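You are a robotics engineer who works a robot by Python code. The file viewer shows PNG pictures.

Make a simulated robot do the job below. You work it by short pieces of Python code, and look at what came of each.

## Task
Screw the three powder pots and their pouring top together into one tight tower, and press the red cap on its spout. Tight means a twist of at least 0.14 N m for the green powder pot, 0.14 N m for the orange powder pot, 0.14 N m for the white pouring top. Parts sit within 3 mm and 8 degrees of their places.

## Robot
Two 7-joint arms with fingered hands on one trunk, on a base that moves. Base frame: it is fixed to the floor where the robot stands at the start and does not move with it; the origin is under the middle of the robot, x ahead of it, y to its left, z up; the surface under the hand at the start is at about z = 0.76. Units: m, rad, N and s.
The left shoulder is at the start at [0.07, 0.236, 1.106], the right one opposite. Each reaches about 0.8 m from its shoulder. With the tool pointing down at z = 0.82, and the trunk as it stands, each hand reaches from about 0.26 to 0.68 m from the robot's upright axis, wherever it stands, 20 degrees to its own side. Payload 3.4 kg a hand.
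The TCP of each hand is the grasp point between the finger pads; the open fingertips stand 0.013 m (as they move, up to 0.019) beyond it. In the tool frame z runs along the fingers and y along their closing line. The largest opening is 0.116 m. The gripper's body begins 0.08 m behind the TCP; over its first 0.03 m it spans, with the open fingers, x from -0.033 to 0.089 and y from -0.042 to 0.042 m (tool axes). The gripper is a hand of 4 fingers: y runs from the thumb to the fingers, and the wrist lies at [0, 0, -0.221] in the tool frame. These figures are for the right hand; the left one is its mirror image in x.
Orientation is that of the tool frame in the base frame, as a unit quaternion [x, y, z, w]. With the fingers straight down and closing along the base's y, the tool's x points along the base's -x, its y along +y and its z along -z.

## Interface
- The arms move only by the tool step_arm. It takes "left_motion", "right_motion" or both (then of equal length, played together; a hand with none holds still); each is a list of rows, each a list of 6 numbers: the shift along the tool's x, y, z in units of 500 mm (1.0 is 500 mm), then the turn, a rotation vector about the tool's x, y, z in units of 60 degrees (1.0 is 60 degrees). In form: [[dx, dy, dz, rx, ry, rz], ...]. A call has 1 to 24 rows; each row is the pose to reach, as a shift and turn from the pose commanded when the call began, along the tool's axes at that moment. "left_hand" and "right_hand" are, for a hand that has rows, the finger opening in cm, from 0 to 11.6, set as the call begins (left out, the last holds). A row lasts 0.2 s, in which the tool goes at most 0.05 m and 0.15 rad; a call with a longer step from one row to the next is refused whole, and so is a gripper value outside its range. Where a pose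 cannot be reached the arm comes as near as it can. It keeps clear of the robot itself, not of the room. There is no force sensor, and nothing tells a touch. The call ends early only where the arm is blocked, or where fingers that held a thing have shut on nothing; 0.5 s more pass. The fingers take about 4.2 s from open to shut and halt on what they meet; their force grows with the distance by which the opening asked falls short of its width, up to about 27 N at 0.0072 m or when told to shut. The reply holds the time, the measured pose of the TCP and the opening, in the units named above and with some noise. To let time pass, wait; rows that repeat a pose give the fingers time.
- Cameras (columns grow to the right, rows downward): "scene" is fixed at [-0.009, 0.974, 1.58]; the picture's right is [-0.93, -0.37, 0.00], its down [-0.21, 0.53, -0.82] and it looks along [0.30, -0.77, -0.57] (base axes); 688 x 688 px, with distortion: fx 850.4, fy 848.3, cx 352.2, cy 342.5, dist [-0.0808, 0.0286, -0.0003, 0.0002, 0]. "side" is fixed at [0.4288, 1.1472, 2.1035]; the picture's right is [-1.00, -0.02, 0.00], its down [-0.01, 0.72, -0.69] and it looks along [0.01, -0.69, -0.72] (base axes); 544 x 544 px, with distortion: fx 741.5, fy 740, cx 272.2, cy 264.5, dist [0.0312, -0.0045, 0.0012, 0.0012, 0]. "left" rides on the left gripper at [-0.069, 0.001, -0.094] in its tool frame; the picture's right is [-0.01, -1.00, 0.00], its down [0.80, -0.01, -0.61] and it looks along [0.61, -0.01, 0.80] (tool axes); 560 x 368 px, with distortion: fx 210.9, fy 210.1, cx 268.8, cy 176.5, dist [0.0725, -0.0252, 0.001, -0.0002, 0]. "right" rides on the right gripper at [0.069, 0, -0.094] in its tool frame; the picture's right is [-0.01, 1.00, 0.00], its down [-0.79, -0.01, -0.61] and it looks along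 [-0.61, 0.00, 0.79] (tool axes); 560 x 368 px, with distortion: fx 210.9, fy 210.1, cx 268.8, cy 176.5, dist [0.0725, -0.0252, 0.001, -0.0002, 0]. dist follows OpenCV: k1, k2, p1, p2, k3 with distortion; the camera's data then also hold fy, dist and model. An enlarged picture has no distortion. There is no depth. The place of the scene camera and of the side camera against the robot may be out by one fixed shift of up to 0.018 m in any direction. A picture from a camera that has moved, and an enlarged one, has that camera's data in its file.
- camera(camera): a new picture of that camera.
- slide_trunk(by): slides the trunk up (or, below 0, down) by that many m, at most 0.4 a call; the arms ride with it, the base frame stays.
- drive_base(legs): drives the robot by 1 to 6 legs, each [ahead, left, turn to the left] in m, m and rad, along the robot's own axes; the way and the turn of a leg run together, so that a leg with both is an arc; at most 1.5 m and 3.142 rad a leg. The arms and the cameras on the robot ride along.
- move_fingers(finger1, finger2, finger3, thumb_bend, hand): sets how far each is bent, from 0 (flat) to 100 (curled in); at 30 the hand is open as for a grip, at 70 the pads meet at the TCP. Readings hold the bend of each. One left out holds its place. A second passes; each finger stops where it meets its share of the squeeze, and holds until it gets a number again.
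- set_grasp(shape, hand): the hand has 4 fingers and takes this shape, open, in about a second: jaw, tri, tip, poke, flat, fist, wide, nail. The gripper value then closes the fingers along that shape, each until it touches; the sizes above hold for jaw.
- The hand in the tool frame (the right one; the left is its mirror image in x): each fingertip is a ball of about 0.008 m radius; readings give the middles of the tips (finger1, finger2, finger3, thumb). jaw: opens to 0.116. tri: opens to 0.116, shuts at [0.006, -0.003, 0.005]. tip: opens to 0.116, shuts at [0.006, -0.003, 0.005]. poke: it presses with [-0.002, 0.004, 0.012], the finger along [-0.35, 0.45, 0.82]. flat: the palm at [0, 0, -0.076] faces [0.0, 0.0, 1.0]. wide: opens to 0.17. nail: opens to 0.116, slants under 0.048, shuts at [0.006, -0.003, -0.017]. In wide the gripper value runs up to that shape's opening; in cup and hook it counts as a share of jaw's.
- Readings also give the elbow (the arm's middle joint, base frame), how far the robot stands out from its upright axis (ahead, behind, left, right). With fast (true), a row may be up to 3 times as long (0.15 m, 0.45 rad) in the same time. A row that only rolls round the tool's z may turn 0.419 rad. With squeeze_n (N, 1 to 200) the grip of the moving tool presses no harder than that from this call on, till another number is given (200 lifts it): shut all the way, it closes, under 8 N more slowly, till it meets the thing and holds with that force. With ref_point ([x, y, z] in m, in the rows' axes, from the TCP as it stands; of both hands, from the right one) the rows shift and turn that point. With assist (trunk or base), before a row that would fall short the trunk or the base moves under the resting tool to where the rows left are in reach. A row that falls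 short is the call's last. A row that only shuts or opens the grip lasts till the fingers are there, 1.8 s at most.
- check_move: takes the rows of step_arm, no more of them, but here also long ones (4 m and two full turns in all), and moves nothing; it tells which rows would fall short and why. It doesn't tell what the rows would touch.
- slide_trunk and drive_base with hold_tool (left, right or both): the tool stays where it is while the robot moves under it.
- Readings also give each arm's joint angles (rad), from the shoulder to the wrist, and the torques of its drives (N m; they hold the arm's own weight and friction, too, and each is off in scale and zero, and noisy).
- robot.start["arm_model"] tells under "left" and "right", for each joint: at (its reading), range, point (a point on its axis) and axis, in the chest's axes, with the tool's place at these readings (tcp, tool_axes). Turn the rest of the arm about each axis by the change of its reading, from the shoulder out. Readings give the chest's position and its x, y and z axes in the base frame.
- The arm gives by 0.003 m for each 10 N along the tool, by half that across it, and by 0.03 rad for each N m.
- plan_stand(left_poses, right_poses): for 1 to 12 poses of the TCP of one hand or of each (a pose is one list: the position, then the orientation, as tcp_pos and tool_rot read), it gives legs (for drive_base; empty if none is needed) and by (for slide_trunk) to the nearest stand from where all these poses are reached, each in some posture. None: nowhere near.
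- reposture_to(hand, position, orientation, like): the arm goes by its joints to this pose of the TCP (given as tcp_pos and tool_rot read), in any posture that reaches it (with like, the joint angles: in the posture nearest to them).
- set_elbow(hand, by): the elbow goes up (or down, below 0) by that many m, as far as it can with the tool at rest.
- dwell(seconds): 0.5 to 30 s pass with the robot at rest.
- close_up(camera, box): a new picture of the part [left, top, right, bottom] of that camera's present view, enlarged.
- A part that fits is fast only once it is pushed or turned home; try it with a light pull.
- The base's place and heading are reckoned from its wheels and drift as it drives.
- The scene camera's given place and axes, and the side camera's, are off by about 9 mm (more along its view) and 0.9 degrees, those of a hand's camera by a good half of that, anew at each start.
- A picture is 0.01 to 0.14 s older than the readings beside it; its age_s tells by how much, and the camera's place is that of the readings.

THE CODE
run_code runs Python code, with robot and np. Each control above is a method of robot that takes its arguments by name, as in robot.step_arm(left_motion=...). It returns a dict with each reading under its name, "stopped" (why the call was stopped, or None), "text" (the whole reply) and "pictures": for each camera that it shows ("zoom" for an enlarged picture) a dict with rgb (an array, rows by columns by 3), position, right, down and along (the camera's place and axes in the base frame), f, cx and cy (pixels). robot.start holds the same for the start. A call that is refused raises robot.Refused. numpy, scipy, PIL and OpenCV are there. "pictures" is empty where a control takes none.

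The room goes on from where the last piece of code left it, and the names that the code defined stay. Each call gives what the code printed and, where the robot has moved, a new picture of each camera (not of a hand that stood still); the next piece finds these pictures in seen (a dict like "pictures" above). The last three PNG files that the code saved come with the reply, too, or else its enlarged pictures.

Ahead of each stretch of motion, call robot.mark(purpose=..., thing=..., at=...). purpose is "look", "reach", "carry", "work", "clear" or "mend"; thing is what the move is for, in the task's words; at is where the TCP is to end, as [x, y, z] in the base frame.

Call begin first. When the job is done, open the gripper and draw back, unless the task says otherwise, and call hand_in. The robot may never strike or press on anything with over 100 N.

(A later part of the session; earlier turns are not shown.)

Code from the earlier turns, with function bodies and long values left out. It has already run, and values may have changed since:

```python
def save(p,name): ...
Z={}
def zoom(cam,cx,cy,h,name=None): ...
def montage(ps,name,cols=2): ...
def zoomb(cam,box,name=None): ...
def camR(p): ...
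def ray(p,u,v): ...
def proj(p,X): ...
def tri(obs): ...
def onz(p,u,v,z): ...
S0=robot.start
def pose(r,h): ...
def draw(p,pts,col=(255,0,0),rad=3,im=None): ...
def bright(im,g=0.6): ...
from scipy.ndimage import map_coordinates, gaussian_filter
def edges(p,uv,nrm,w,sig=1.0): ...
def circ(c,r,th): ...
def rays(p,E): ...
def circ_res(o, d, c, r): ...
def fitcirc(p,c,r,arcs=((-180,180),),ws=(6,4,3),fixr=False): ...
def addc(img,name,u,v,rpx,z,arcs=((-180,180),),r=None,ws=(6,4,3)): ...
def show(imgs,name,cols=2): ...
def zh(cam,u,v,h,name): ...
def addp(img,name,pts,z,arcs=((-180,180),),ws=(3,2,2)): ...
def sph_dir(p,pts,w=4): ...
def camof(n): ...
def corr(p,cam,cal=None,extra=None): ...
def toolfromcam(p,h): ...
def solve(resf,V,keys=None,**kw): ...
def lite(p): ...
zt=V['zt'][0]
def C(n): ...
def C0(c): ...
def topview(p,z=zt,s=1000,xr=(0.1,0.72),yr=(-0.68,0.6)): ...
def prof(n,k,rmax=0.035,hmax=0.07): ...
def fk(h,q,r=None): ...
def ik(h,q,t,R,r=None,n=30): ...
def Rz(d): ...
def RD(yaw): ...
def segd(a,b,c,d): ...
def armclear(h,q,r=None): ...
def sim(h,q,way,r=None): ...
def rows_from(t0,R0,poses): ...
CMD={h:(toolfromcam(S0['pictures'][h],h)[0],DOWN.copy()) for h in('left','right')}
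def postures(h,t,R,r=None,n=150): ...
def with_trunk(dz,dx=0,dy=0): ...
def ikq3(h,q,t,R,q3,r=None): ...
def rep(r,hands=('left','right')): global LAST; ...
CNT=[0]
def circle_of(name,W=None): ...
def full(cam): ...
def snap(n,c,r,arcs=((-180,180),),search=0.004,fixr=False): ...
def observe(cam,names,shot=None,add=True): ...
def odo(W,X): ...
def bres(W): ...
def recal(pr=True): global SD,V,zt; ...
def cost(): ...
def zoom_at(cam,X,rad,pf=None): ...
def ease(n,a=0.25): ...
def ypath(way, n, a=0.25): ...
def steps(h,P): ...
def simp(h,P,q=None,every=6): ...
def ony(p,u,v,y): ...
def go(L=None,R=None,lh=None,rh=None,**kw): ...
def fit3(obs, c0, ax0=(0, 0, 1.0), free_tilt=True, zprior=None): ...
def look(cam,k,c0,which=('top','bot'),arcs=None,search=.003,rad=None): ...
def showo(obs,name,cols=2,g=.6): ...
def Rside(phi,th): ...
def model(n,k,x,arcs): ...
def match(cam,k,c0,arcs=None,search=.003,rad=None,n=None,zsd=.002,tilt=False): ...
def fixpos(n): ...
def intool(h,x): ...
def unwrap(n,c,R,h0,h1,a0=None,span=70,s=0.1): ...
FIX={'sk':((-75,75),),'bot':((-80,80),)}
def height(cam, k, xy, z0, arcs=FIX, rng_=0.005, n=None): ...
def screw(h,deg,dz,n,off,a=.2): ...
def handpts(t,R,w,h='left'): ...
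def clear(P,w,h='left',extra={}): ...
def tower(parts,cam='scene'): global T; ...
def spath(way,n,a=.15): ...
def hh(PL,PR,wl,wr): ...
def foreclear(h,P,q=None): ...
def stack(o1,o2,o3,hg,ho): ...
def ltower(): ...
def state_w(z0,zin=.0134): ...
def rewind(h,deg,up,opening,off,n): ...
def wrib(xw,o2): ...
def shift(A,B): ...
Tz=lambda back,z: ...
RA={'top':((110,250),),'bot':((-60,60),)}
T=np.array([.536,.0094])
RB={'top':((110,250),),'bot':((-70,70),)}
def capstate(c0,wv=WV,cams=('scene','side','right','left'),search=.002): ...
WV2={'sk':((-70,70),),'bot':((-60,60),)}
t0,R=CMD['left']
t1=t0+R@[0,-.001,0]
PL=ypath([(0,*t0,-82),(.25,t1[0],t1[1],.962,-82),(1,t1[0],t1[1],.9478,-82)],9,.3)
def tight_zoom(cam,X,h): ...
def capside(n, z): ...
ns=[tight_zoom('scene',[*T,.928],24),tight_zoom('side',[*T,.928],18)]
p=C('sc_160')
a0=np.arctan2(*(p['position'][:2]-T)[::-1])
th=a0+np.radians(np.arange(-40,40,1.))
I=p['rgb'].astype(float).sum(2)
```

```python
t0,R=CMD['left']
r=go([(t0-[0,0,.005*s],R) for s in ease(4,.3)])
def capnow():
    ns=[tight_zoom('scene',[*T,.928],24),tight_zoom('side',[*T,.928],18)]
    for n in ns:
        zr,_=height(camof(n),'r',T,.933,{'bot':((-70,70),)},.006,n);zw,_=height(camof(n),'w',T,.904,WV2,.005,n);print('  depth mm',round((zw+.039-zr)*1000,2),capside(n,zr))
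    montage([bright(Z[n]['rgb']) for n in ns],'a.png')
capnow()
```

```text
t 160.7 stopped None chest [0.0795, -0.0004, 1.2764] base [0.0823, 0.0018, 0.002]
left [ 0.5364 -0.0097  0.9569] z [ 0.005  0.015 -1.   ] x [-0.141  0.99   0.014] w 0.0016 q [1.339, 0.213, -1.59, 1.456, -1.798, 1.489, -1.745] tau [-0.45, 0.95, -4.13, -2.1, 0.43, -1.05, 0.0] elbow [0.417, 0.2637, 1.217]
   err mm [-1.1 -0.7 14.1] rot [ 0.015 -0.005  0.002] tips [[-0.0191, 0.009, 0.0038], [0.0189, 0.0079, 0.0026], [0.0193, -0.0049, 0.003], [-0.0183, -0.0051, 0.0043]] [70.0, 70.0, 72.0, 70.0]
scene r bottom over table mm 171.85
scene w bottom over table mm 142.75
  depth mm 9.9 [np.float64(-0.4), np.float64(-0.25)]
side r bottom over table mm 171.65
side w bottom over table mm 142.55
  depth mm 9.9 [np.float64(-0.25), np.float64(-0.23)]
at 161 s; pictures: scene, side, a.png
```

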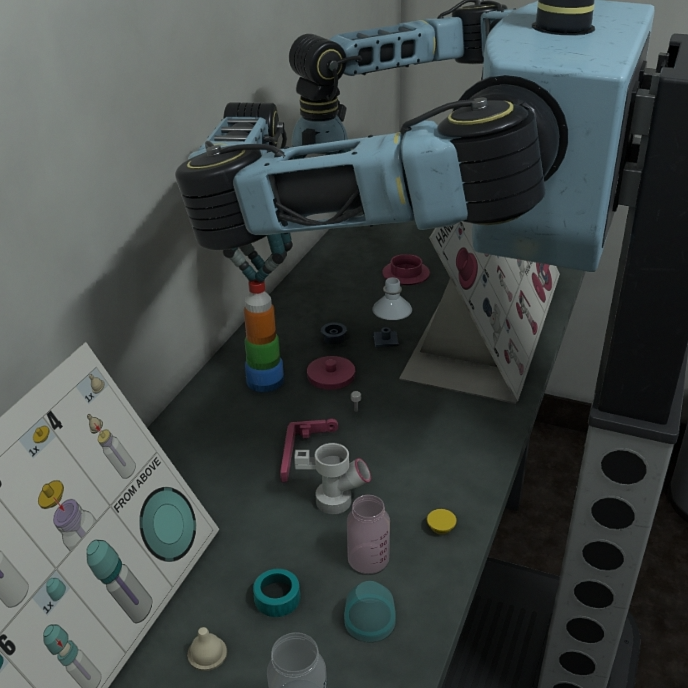

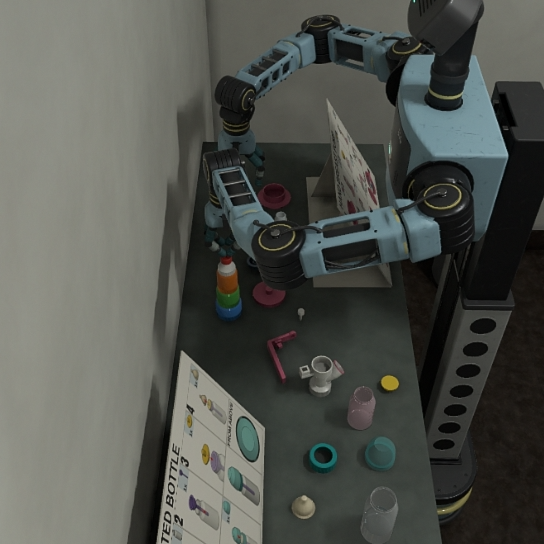

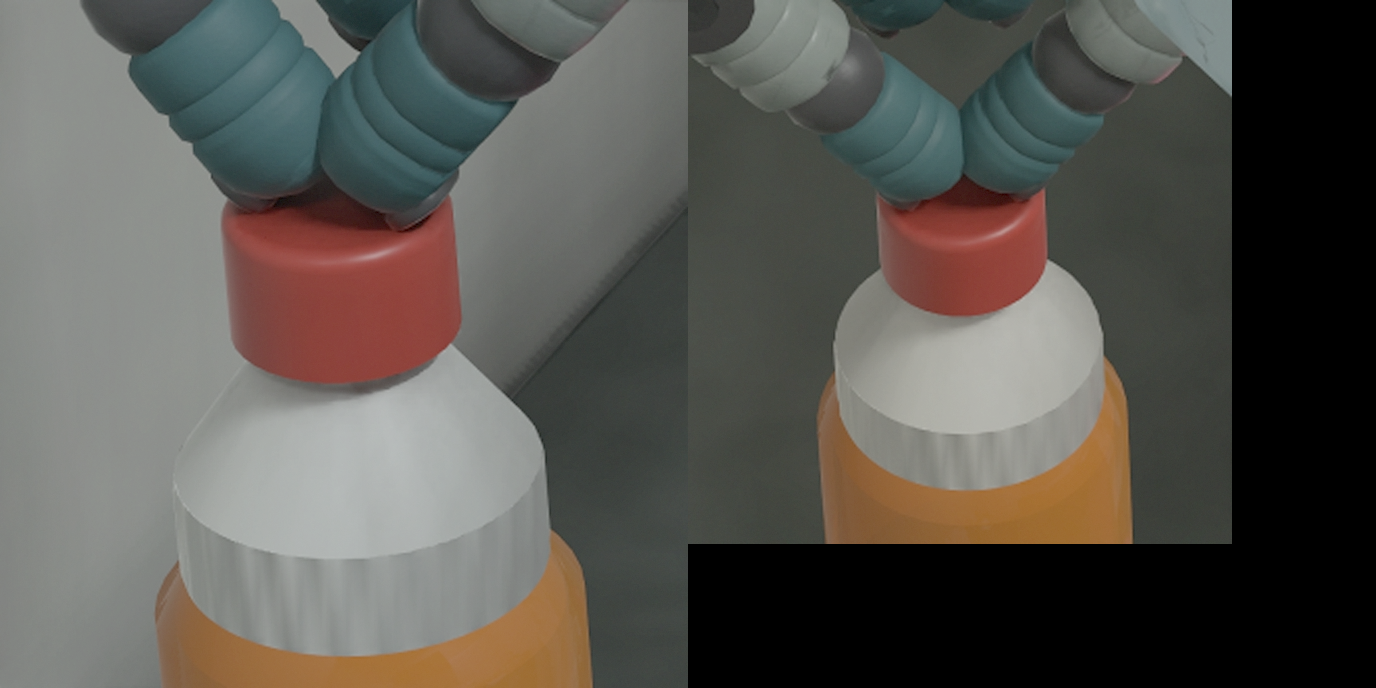

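```python
t0,R=CMD['left'];at=lambda z:(np.r_[t0[:2],z],R)
robot.mark(purpose='work',thing='red cap',at=[float(t0[0]),float(t0[1]),.9485])
r=go([at(t0[2]+(.964-t0[2])*s) for s in ease(4,.3)])
r=go([at(.964)]*5+[at(.964-.0155*s) for s in ease(4,.3)],None,3.6,squeeze_n=16)
capnow()
t,R=CMD['left'];xr,o1=match('left','r',[*T,.932],RA,zsd=.001,search=.003,rad=.03);io_=intool('left',xr)[0];print(io_)
if abs(io_[0]-.019)<.0015 and abs(io_[1])<.003:
    r=robot.move_fingers(finger2=70,finger3=70,hand='left');rep(r,['left']);print(r['left_fingertips'])
    r=go([at(.9485+.0045*s) for s in ease(3,.3)])
    capnow();height('scene','b',T,zt+.002,FIX,.004)
    montage([bright(Z[zoom_at(c,[*T,.855],.1)]['rgb']) for c in('scene','side')],'b.png')
```

```text
t 161.9 stopped None chest [0.0839, -0.0011, 1.2766] base [0.0823, 0.0018, 0.002]
left [ 0.5359 -0.0086  0.9629] z [ 0.    -0.003 -1.   ] x [-0.141  0.99  -0.003] w 0.0 q [1.347, 0.234, -1.578, 1.492, -1.785, 1.492, -1.735] tau [12.23, 0.5, 6.23, 0.13, 0.14, -0.1, -0.03] elbow [0.4171, 0.2689, 1.215]
   err mm [-1.6  0.4 -1.1] rot [-0.003 -0.     0.002] tips [[-0.0191, 0.009, 0.0038], [0.0182, 0.0079, 0.0041], [0.0183, -0.006, 0.0034], [-0.0183, -0.0051, 0.0043]] [70.0, 70.0, 71.0, 70.0]
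t 164.7 stopped None chest [0.0842, -0.0011, 1.2768] base [0.0823, 0.0018, 0.002]
left [ 0.5371 -0.0091  0.949 ] z [-0.001 -0.002 -1.   ] x [-0.141  0.99  -0.001] w 0.036 q [1.325, 0.229, -1.595, 1.473, -1.803, 1.466, -1.742] tau [11.8, 0.13, 5.75, 0.13, 0.11, -0.07, 0.02] elbow [0.4162, 0.2713, 1.2078]
   err mm [-0.4 -0.1  0.5] rot [-0.002  0.001  0.002] tips [[-0.0185, 0.0254, 0.0045], [0.0192, 0.0263, 0.0048], [0.0191, -0.0259, 0.005], [-0.0184, -0.0271, 0.0057]] [57.0, 57.0, 57.0, 58.0]
scene r bottom over table mm 171.95
scene w bottom over table mm 142.85
  depth mm 9.9 [np.float64(-0.2), np.float64(-0.1)]
side r bottom over table mm 171.55
side w bottom over table mm 142.55
  depth mm 10.0 [np.float64(-0.2), np.float64(-0.18)]
l_192 r fit [ 0.5368  0.009   0.9314  0.     -0.    ] sd [0.0001 0.0004 0.0005 0.0001 0.0001] cost 1.1
[0.0179 0.0018 0.0171]
t 165.9 stopped None chest [0.0842, -0.0011, 1.2768] base [0.0823, 0.0018, 0.002]
left [ 0.5372 -0.009   0.949 ] z [-0.001 -0.002 -1.   ] x [-0.141  0.99  -0.001] w 0.0382 q [1.325, 0.229, -1.595, 1.473, -1.803, 1.466, -1.742] tau [12.3, -0.39, 5.64, 0.47, 0.23, 0.03, 0.03] elbow [0.4162, 0.2713, 1.2078]
[[-0.0185, 0.0254, 0.0045], [0.0193, 0.0175, 0.0075], [0.0196, -0.018, 0.0073], [-0.0184, -0.0271, 0.0057]]
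t 166.8 stopped None chest [0.0842, -0.0011, 1.2767] base [0.0823, 0.0018, 0.002]
left [ 0.5372 -0.0083  0.9526] z [-0.001 -0.002 -1.   ] x [-0.141  0.99  -0.001] w 0.0382 q [1.33, 0.229, -1.592, 1.475, -1.799, 1.471, -1.742] tau [13.12, -0.54, 6.28, 0.22, 0.18, 0.04, 0.02] elbow [0.4153, 0.2718, 1.2108]
   err mm [-0.3  0.7 -0.4] rot [-0.002  0.001  0.002] tips [[-0.0185, 0.0254, 0.0045], [0.0193, 0.0175, 0.0075], [0.0196, -0.018, 0.0073], [-0.0184, -0.0271, 0.0057]] [57.0, 62.0, 63.0, 58.0]
scene r bottom over table mm 173.05
scene w bottom over table mm 145.75
  depth mm 11.7 [np.float64(0.2), np.float64(-1.0)]
side r bottom over table mm 173.55
side w bottom over table mm 146.15
  depth mm 11.6 [np.float64(-1.15), np.float64(-0.98)]
scene b bottom over table mm 3.0
at 167 s; pictures: scene, left, side, a.png, b.png
```

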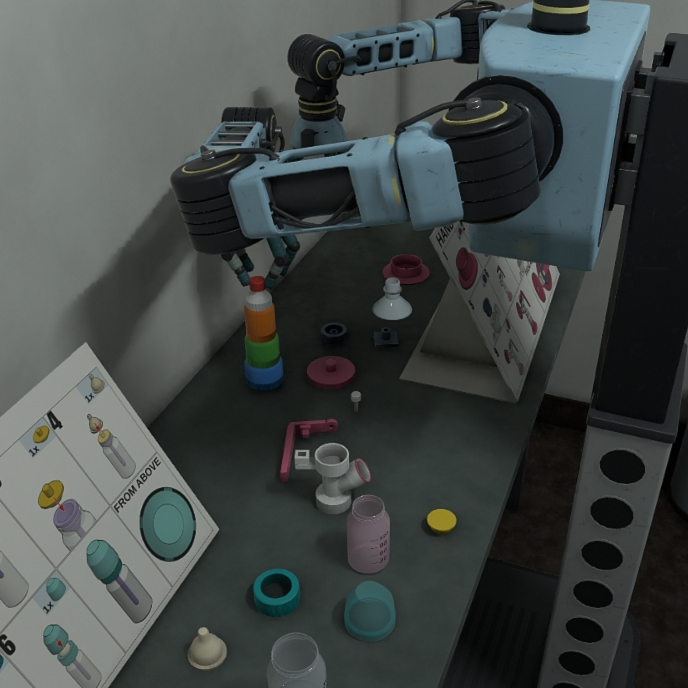

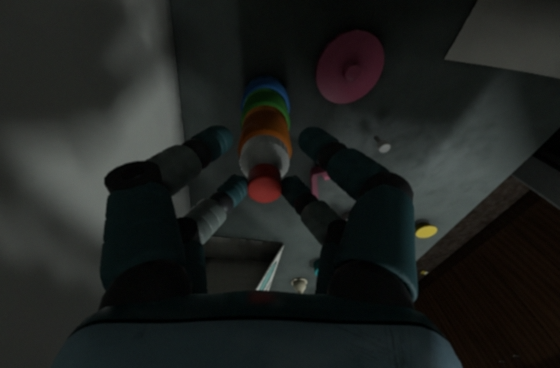

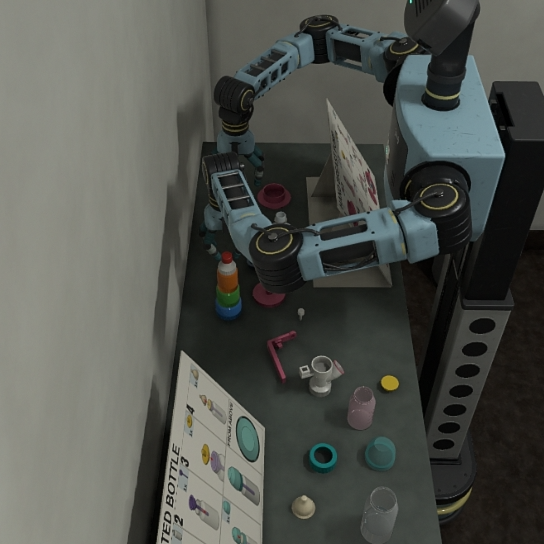

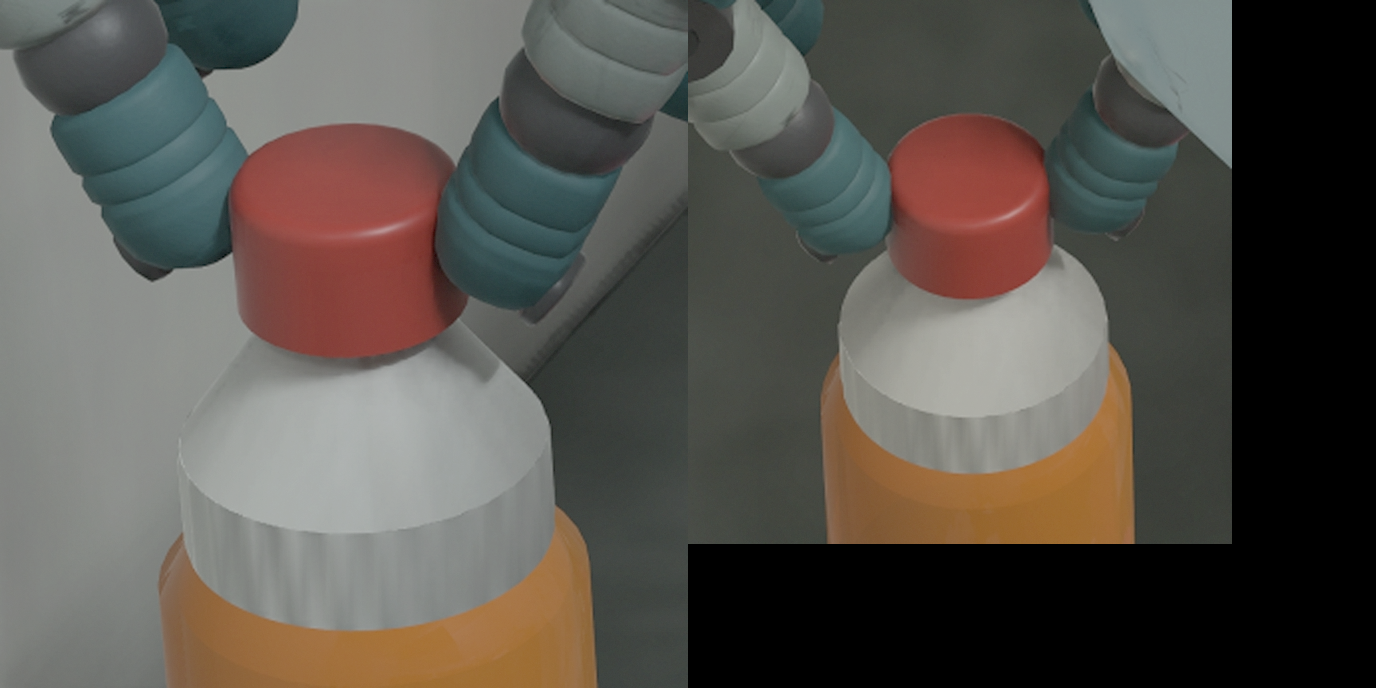

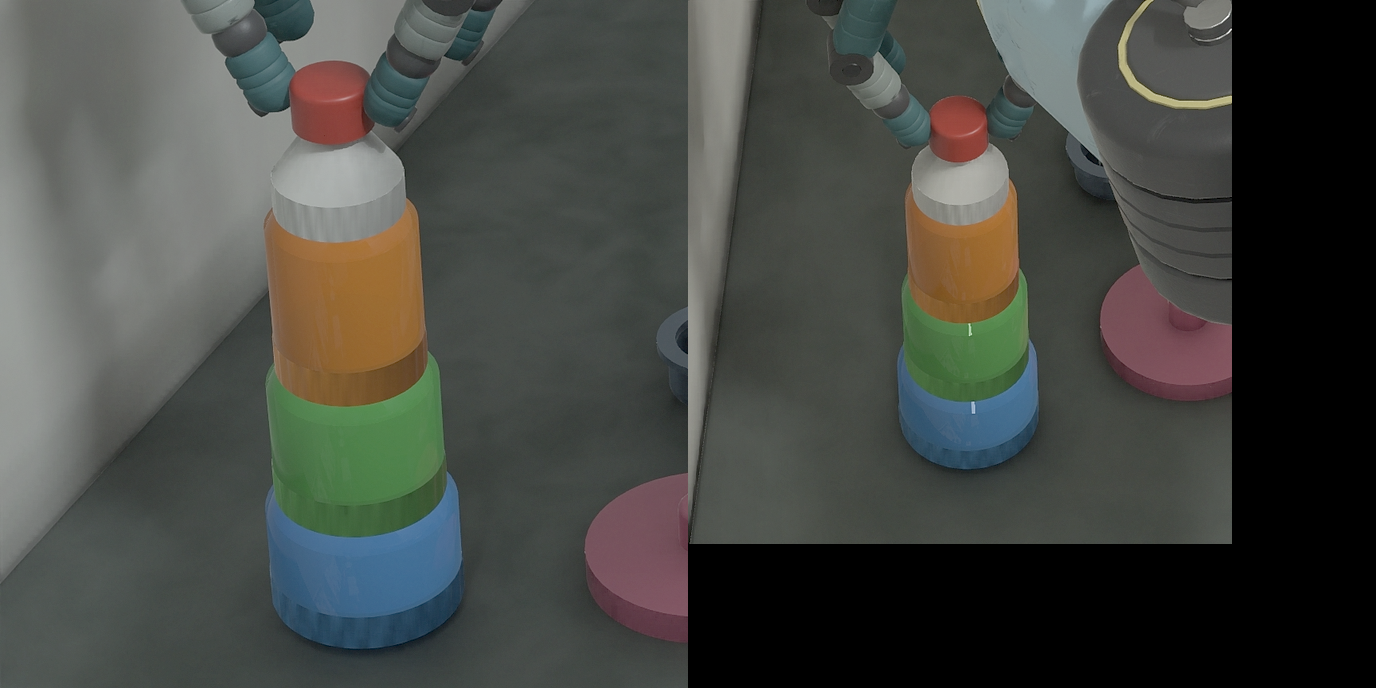

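```python
r=go([at(.953-.005*s) for s in ease(3,.3)])
t0,R=CMD['left']
PL=[CMD['left']]*3+ypath([(0,*t0,-82),(.3,t0[0]-.001,t0[1]+.004,.985,-82),(1,.47,.2,1.04,-82)],13,.25)
robot.mark(purpose='clear',thing='red cap',at=[.47,.2,1.04])
r=go(PL,None,8.0)
xb,o1=match('side','b',[*T,zt],FIX,zsd=.0001,search=.003,rad=.06);T=xb[:2]
for k,z,A in(('g',.0405,FIX),('o',.087,FIX),('w',.143,FIX),('r',.172,RB)): height('side',k,T,zt+z,A,.003)
montage([bright(Z[zoom_at(c,[*T,.855],.1)]['rgb']) for c in('side','right')],'a.png')
montage([bright(S0['pictures']['side']['rgb']),bright(full('side')['rgb'])],'b.png')
```

```text
t 168.3 stopped None chest [0.0841, -0.0011, 1.2768] base [0.0823, 0.0018, 0.002]
left [ 0.5385 -0.0089  0.9486] z [-0.001 -0.002 -1.   ] x [-0.141  0.99  -0.001] w 0.0382 q [1.325, 0.225, -1.595, 1.468, -1.803, 1.464, -1.744] tau [11.16, -0.52, 5.39, -0.01, 0.16, -0.12, -0.01] elbow [0.4142, 0.2712, 1.206]
   err mm [1.  0.1 0.6] rot [-0.002  0.001  0.002] tips [[-0.0185, 0.0254, 0.0045], [0.0193, 0.0175, 0.0075], [0.0196, -0.018, 0.0073], [-0.0184, -0.0271, 0.0057]] [57.0, 62.0, 63.0, 58.0]
t 172.9 stopped None chest [0.0843, 0.0003, 1.2762] base [0.0823, 0.0018, 0.002]
left [0.4687 0.201  1.0408] z [ 0.002 -0.007 -1.   ] x [-0.138  0.99  -0.007] w 0.0791 q [1.415, 1.063, -1.449, 2.185, -1.641, 1.597, -1.887] tau [9.24, 1.69, 5.78, -0.56, 0.26, 0.0, 0.0] elbow [0.3063, 0.4628, 1.2552]
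   err mm [-1.3  1.   0.8] rot [-0.007 -0.002 -0.001] tips [[-0.0187, 0.0488, 0.0038], [0.0189, 0.048, 0.0044], [0.0191, -0.0491, 0.0052], [-0.0187, -0.0498, 0.0034]] [43.0, 42.0, 42.0, 43.0]
si_198 b fit [ 0.5368  0.0094  0.7598 -0.      0.    ] sd [0.0001 0.0001 0.0001 0.0001 0.0001] cost 3.5
side g bottom over table mm 40.1
side o bottom over table mm 86.4
side w bottom over table mm 140.0
side r bottom over table mm 171.9
at 173 s; pictures: scene, left, side, a.png, b.png
```

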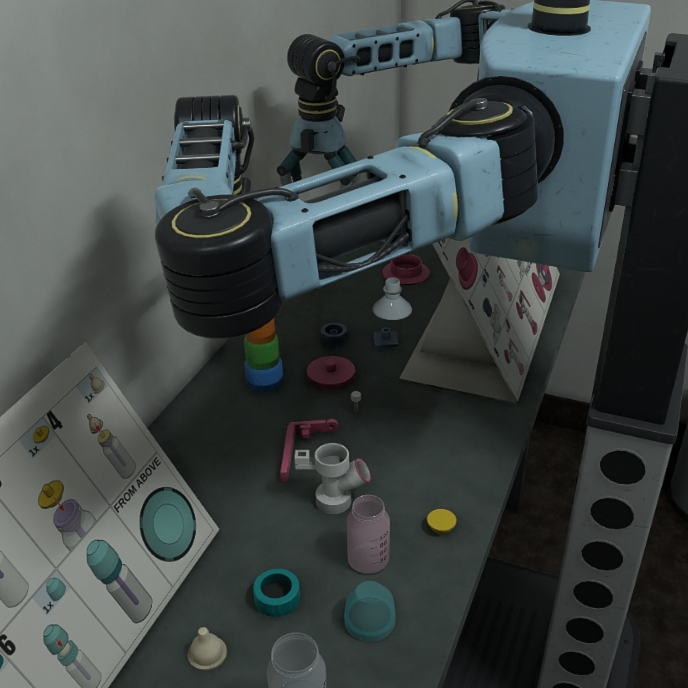

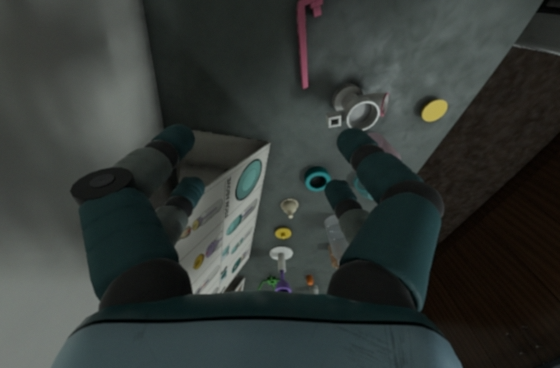

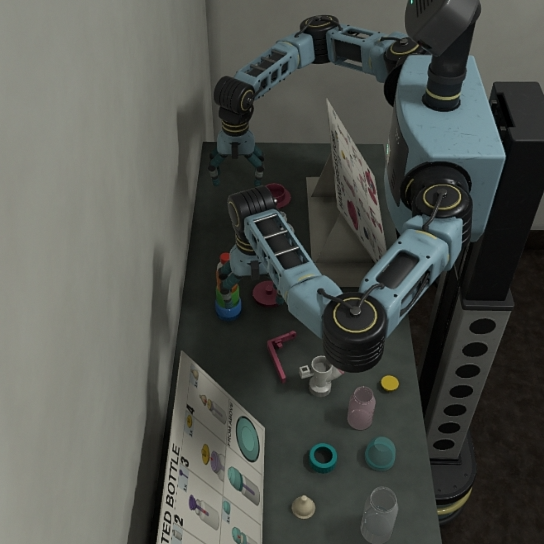

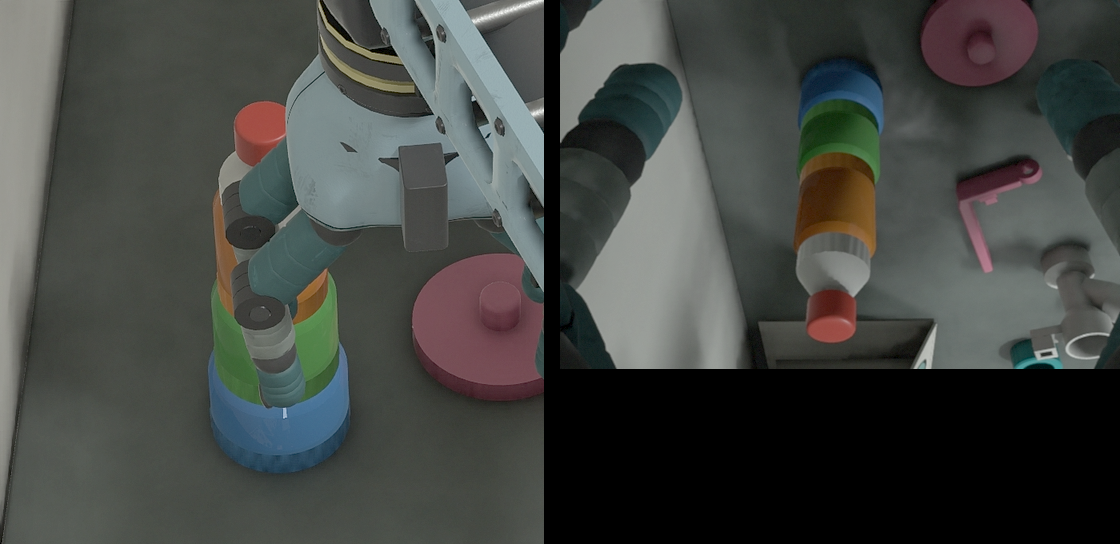

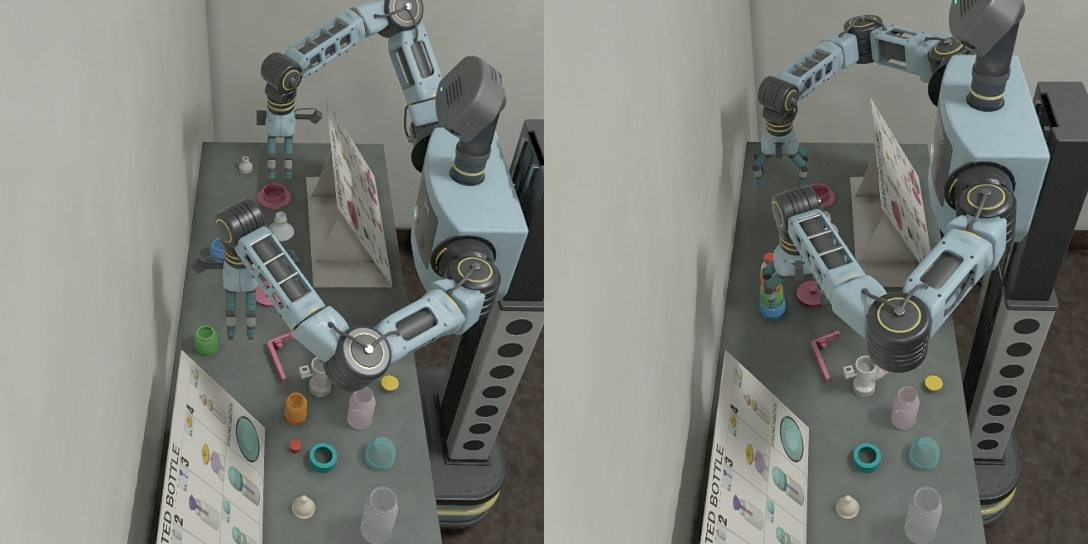

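Request:
hand_in()

```text
Handed in.
```

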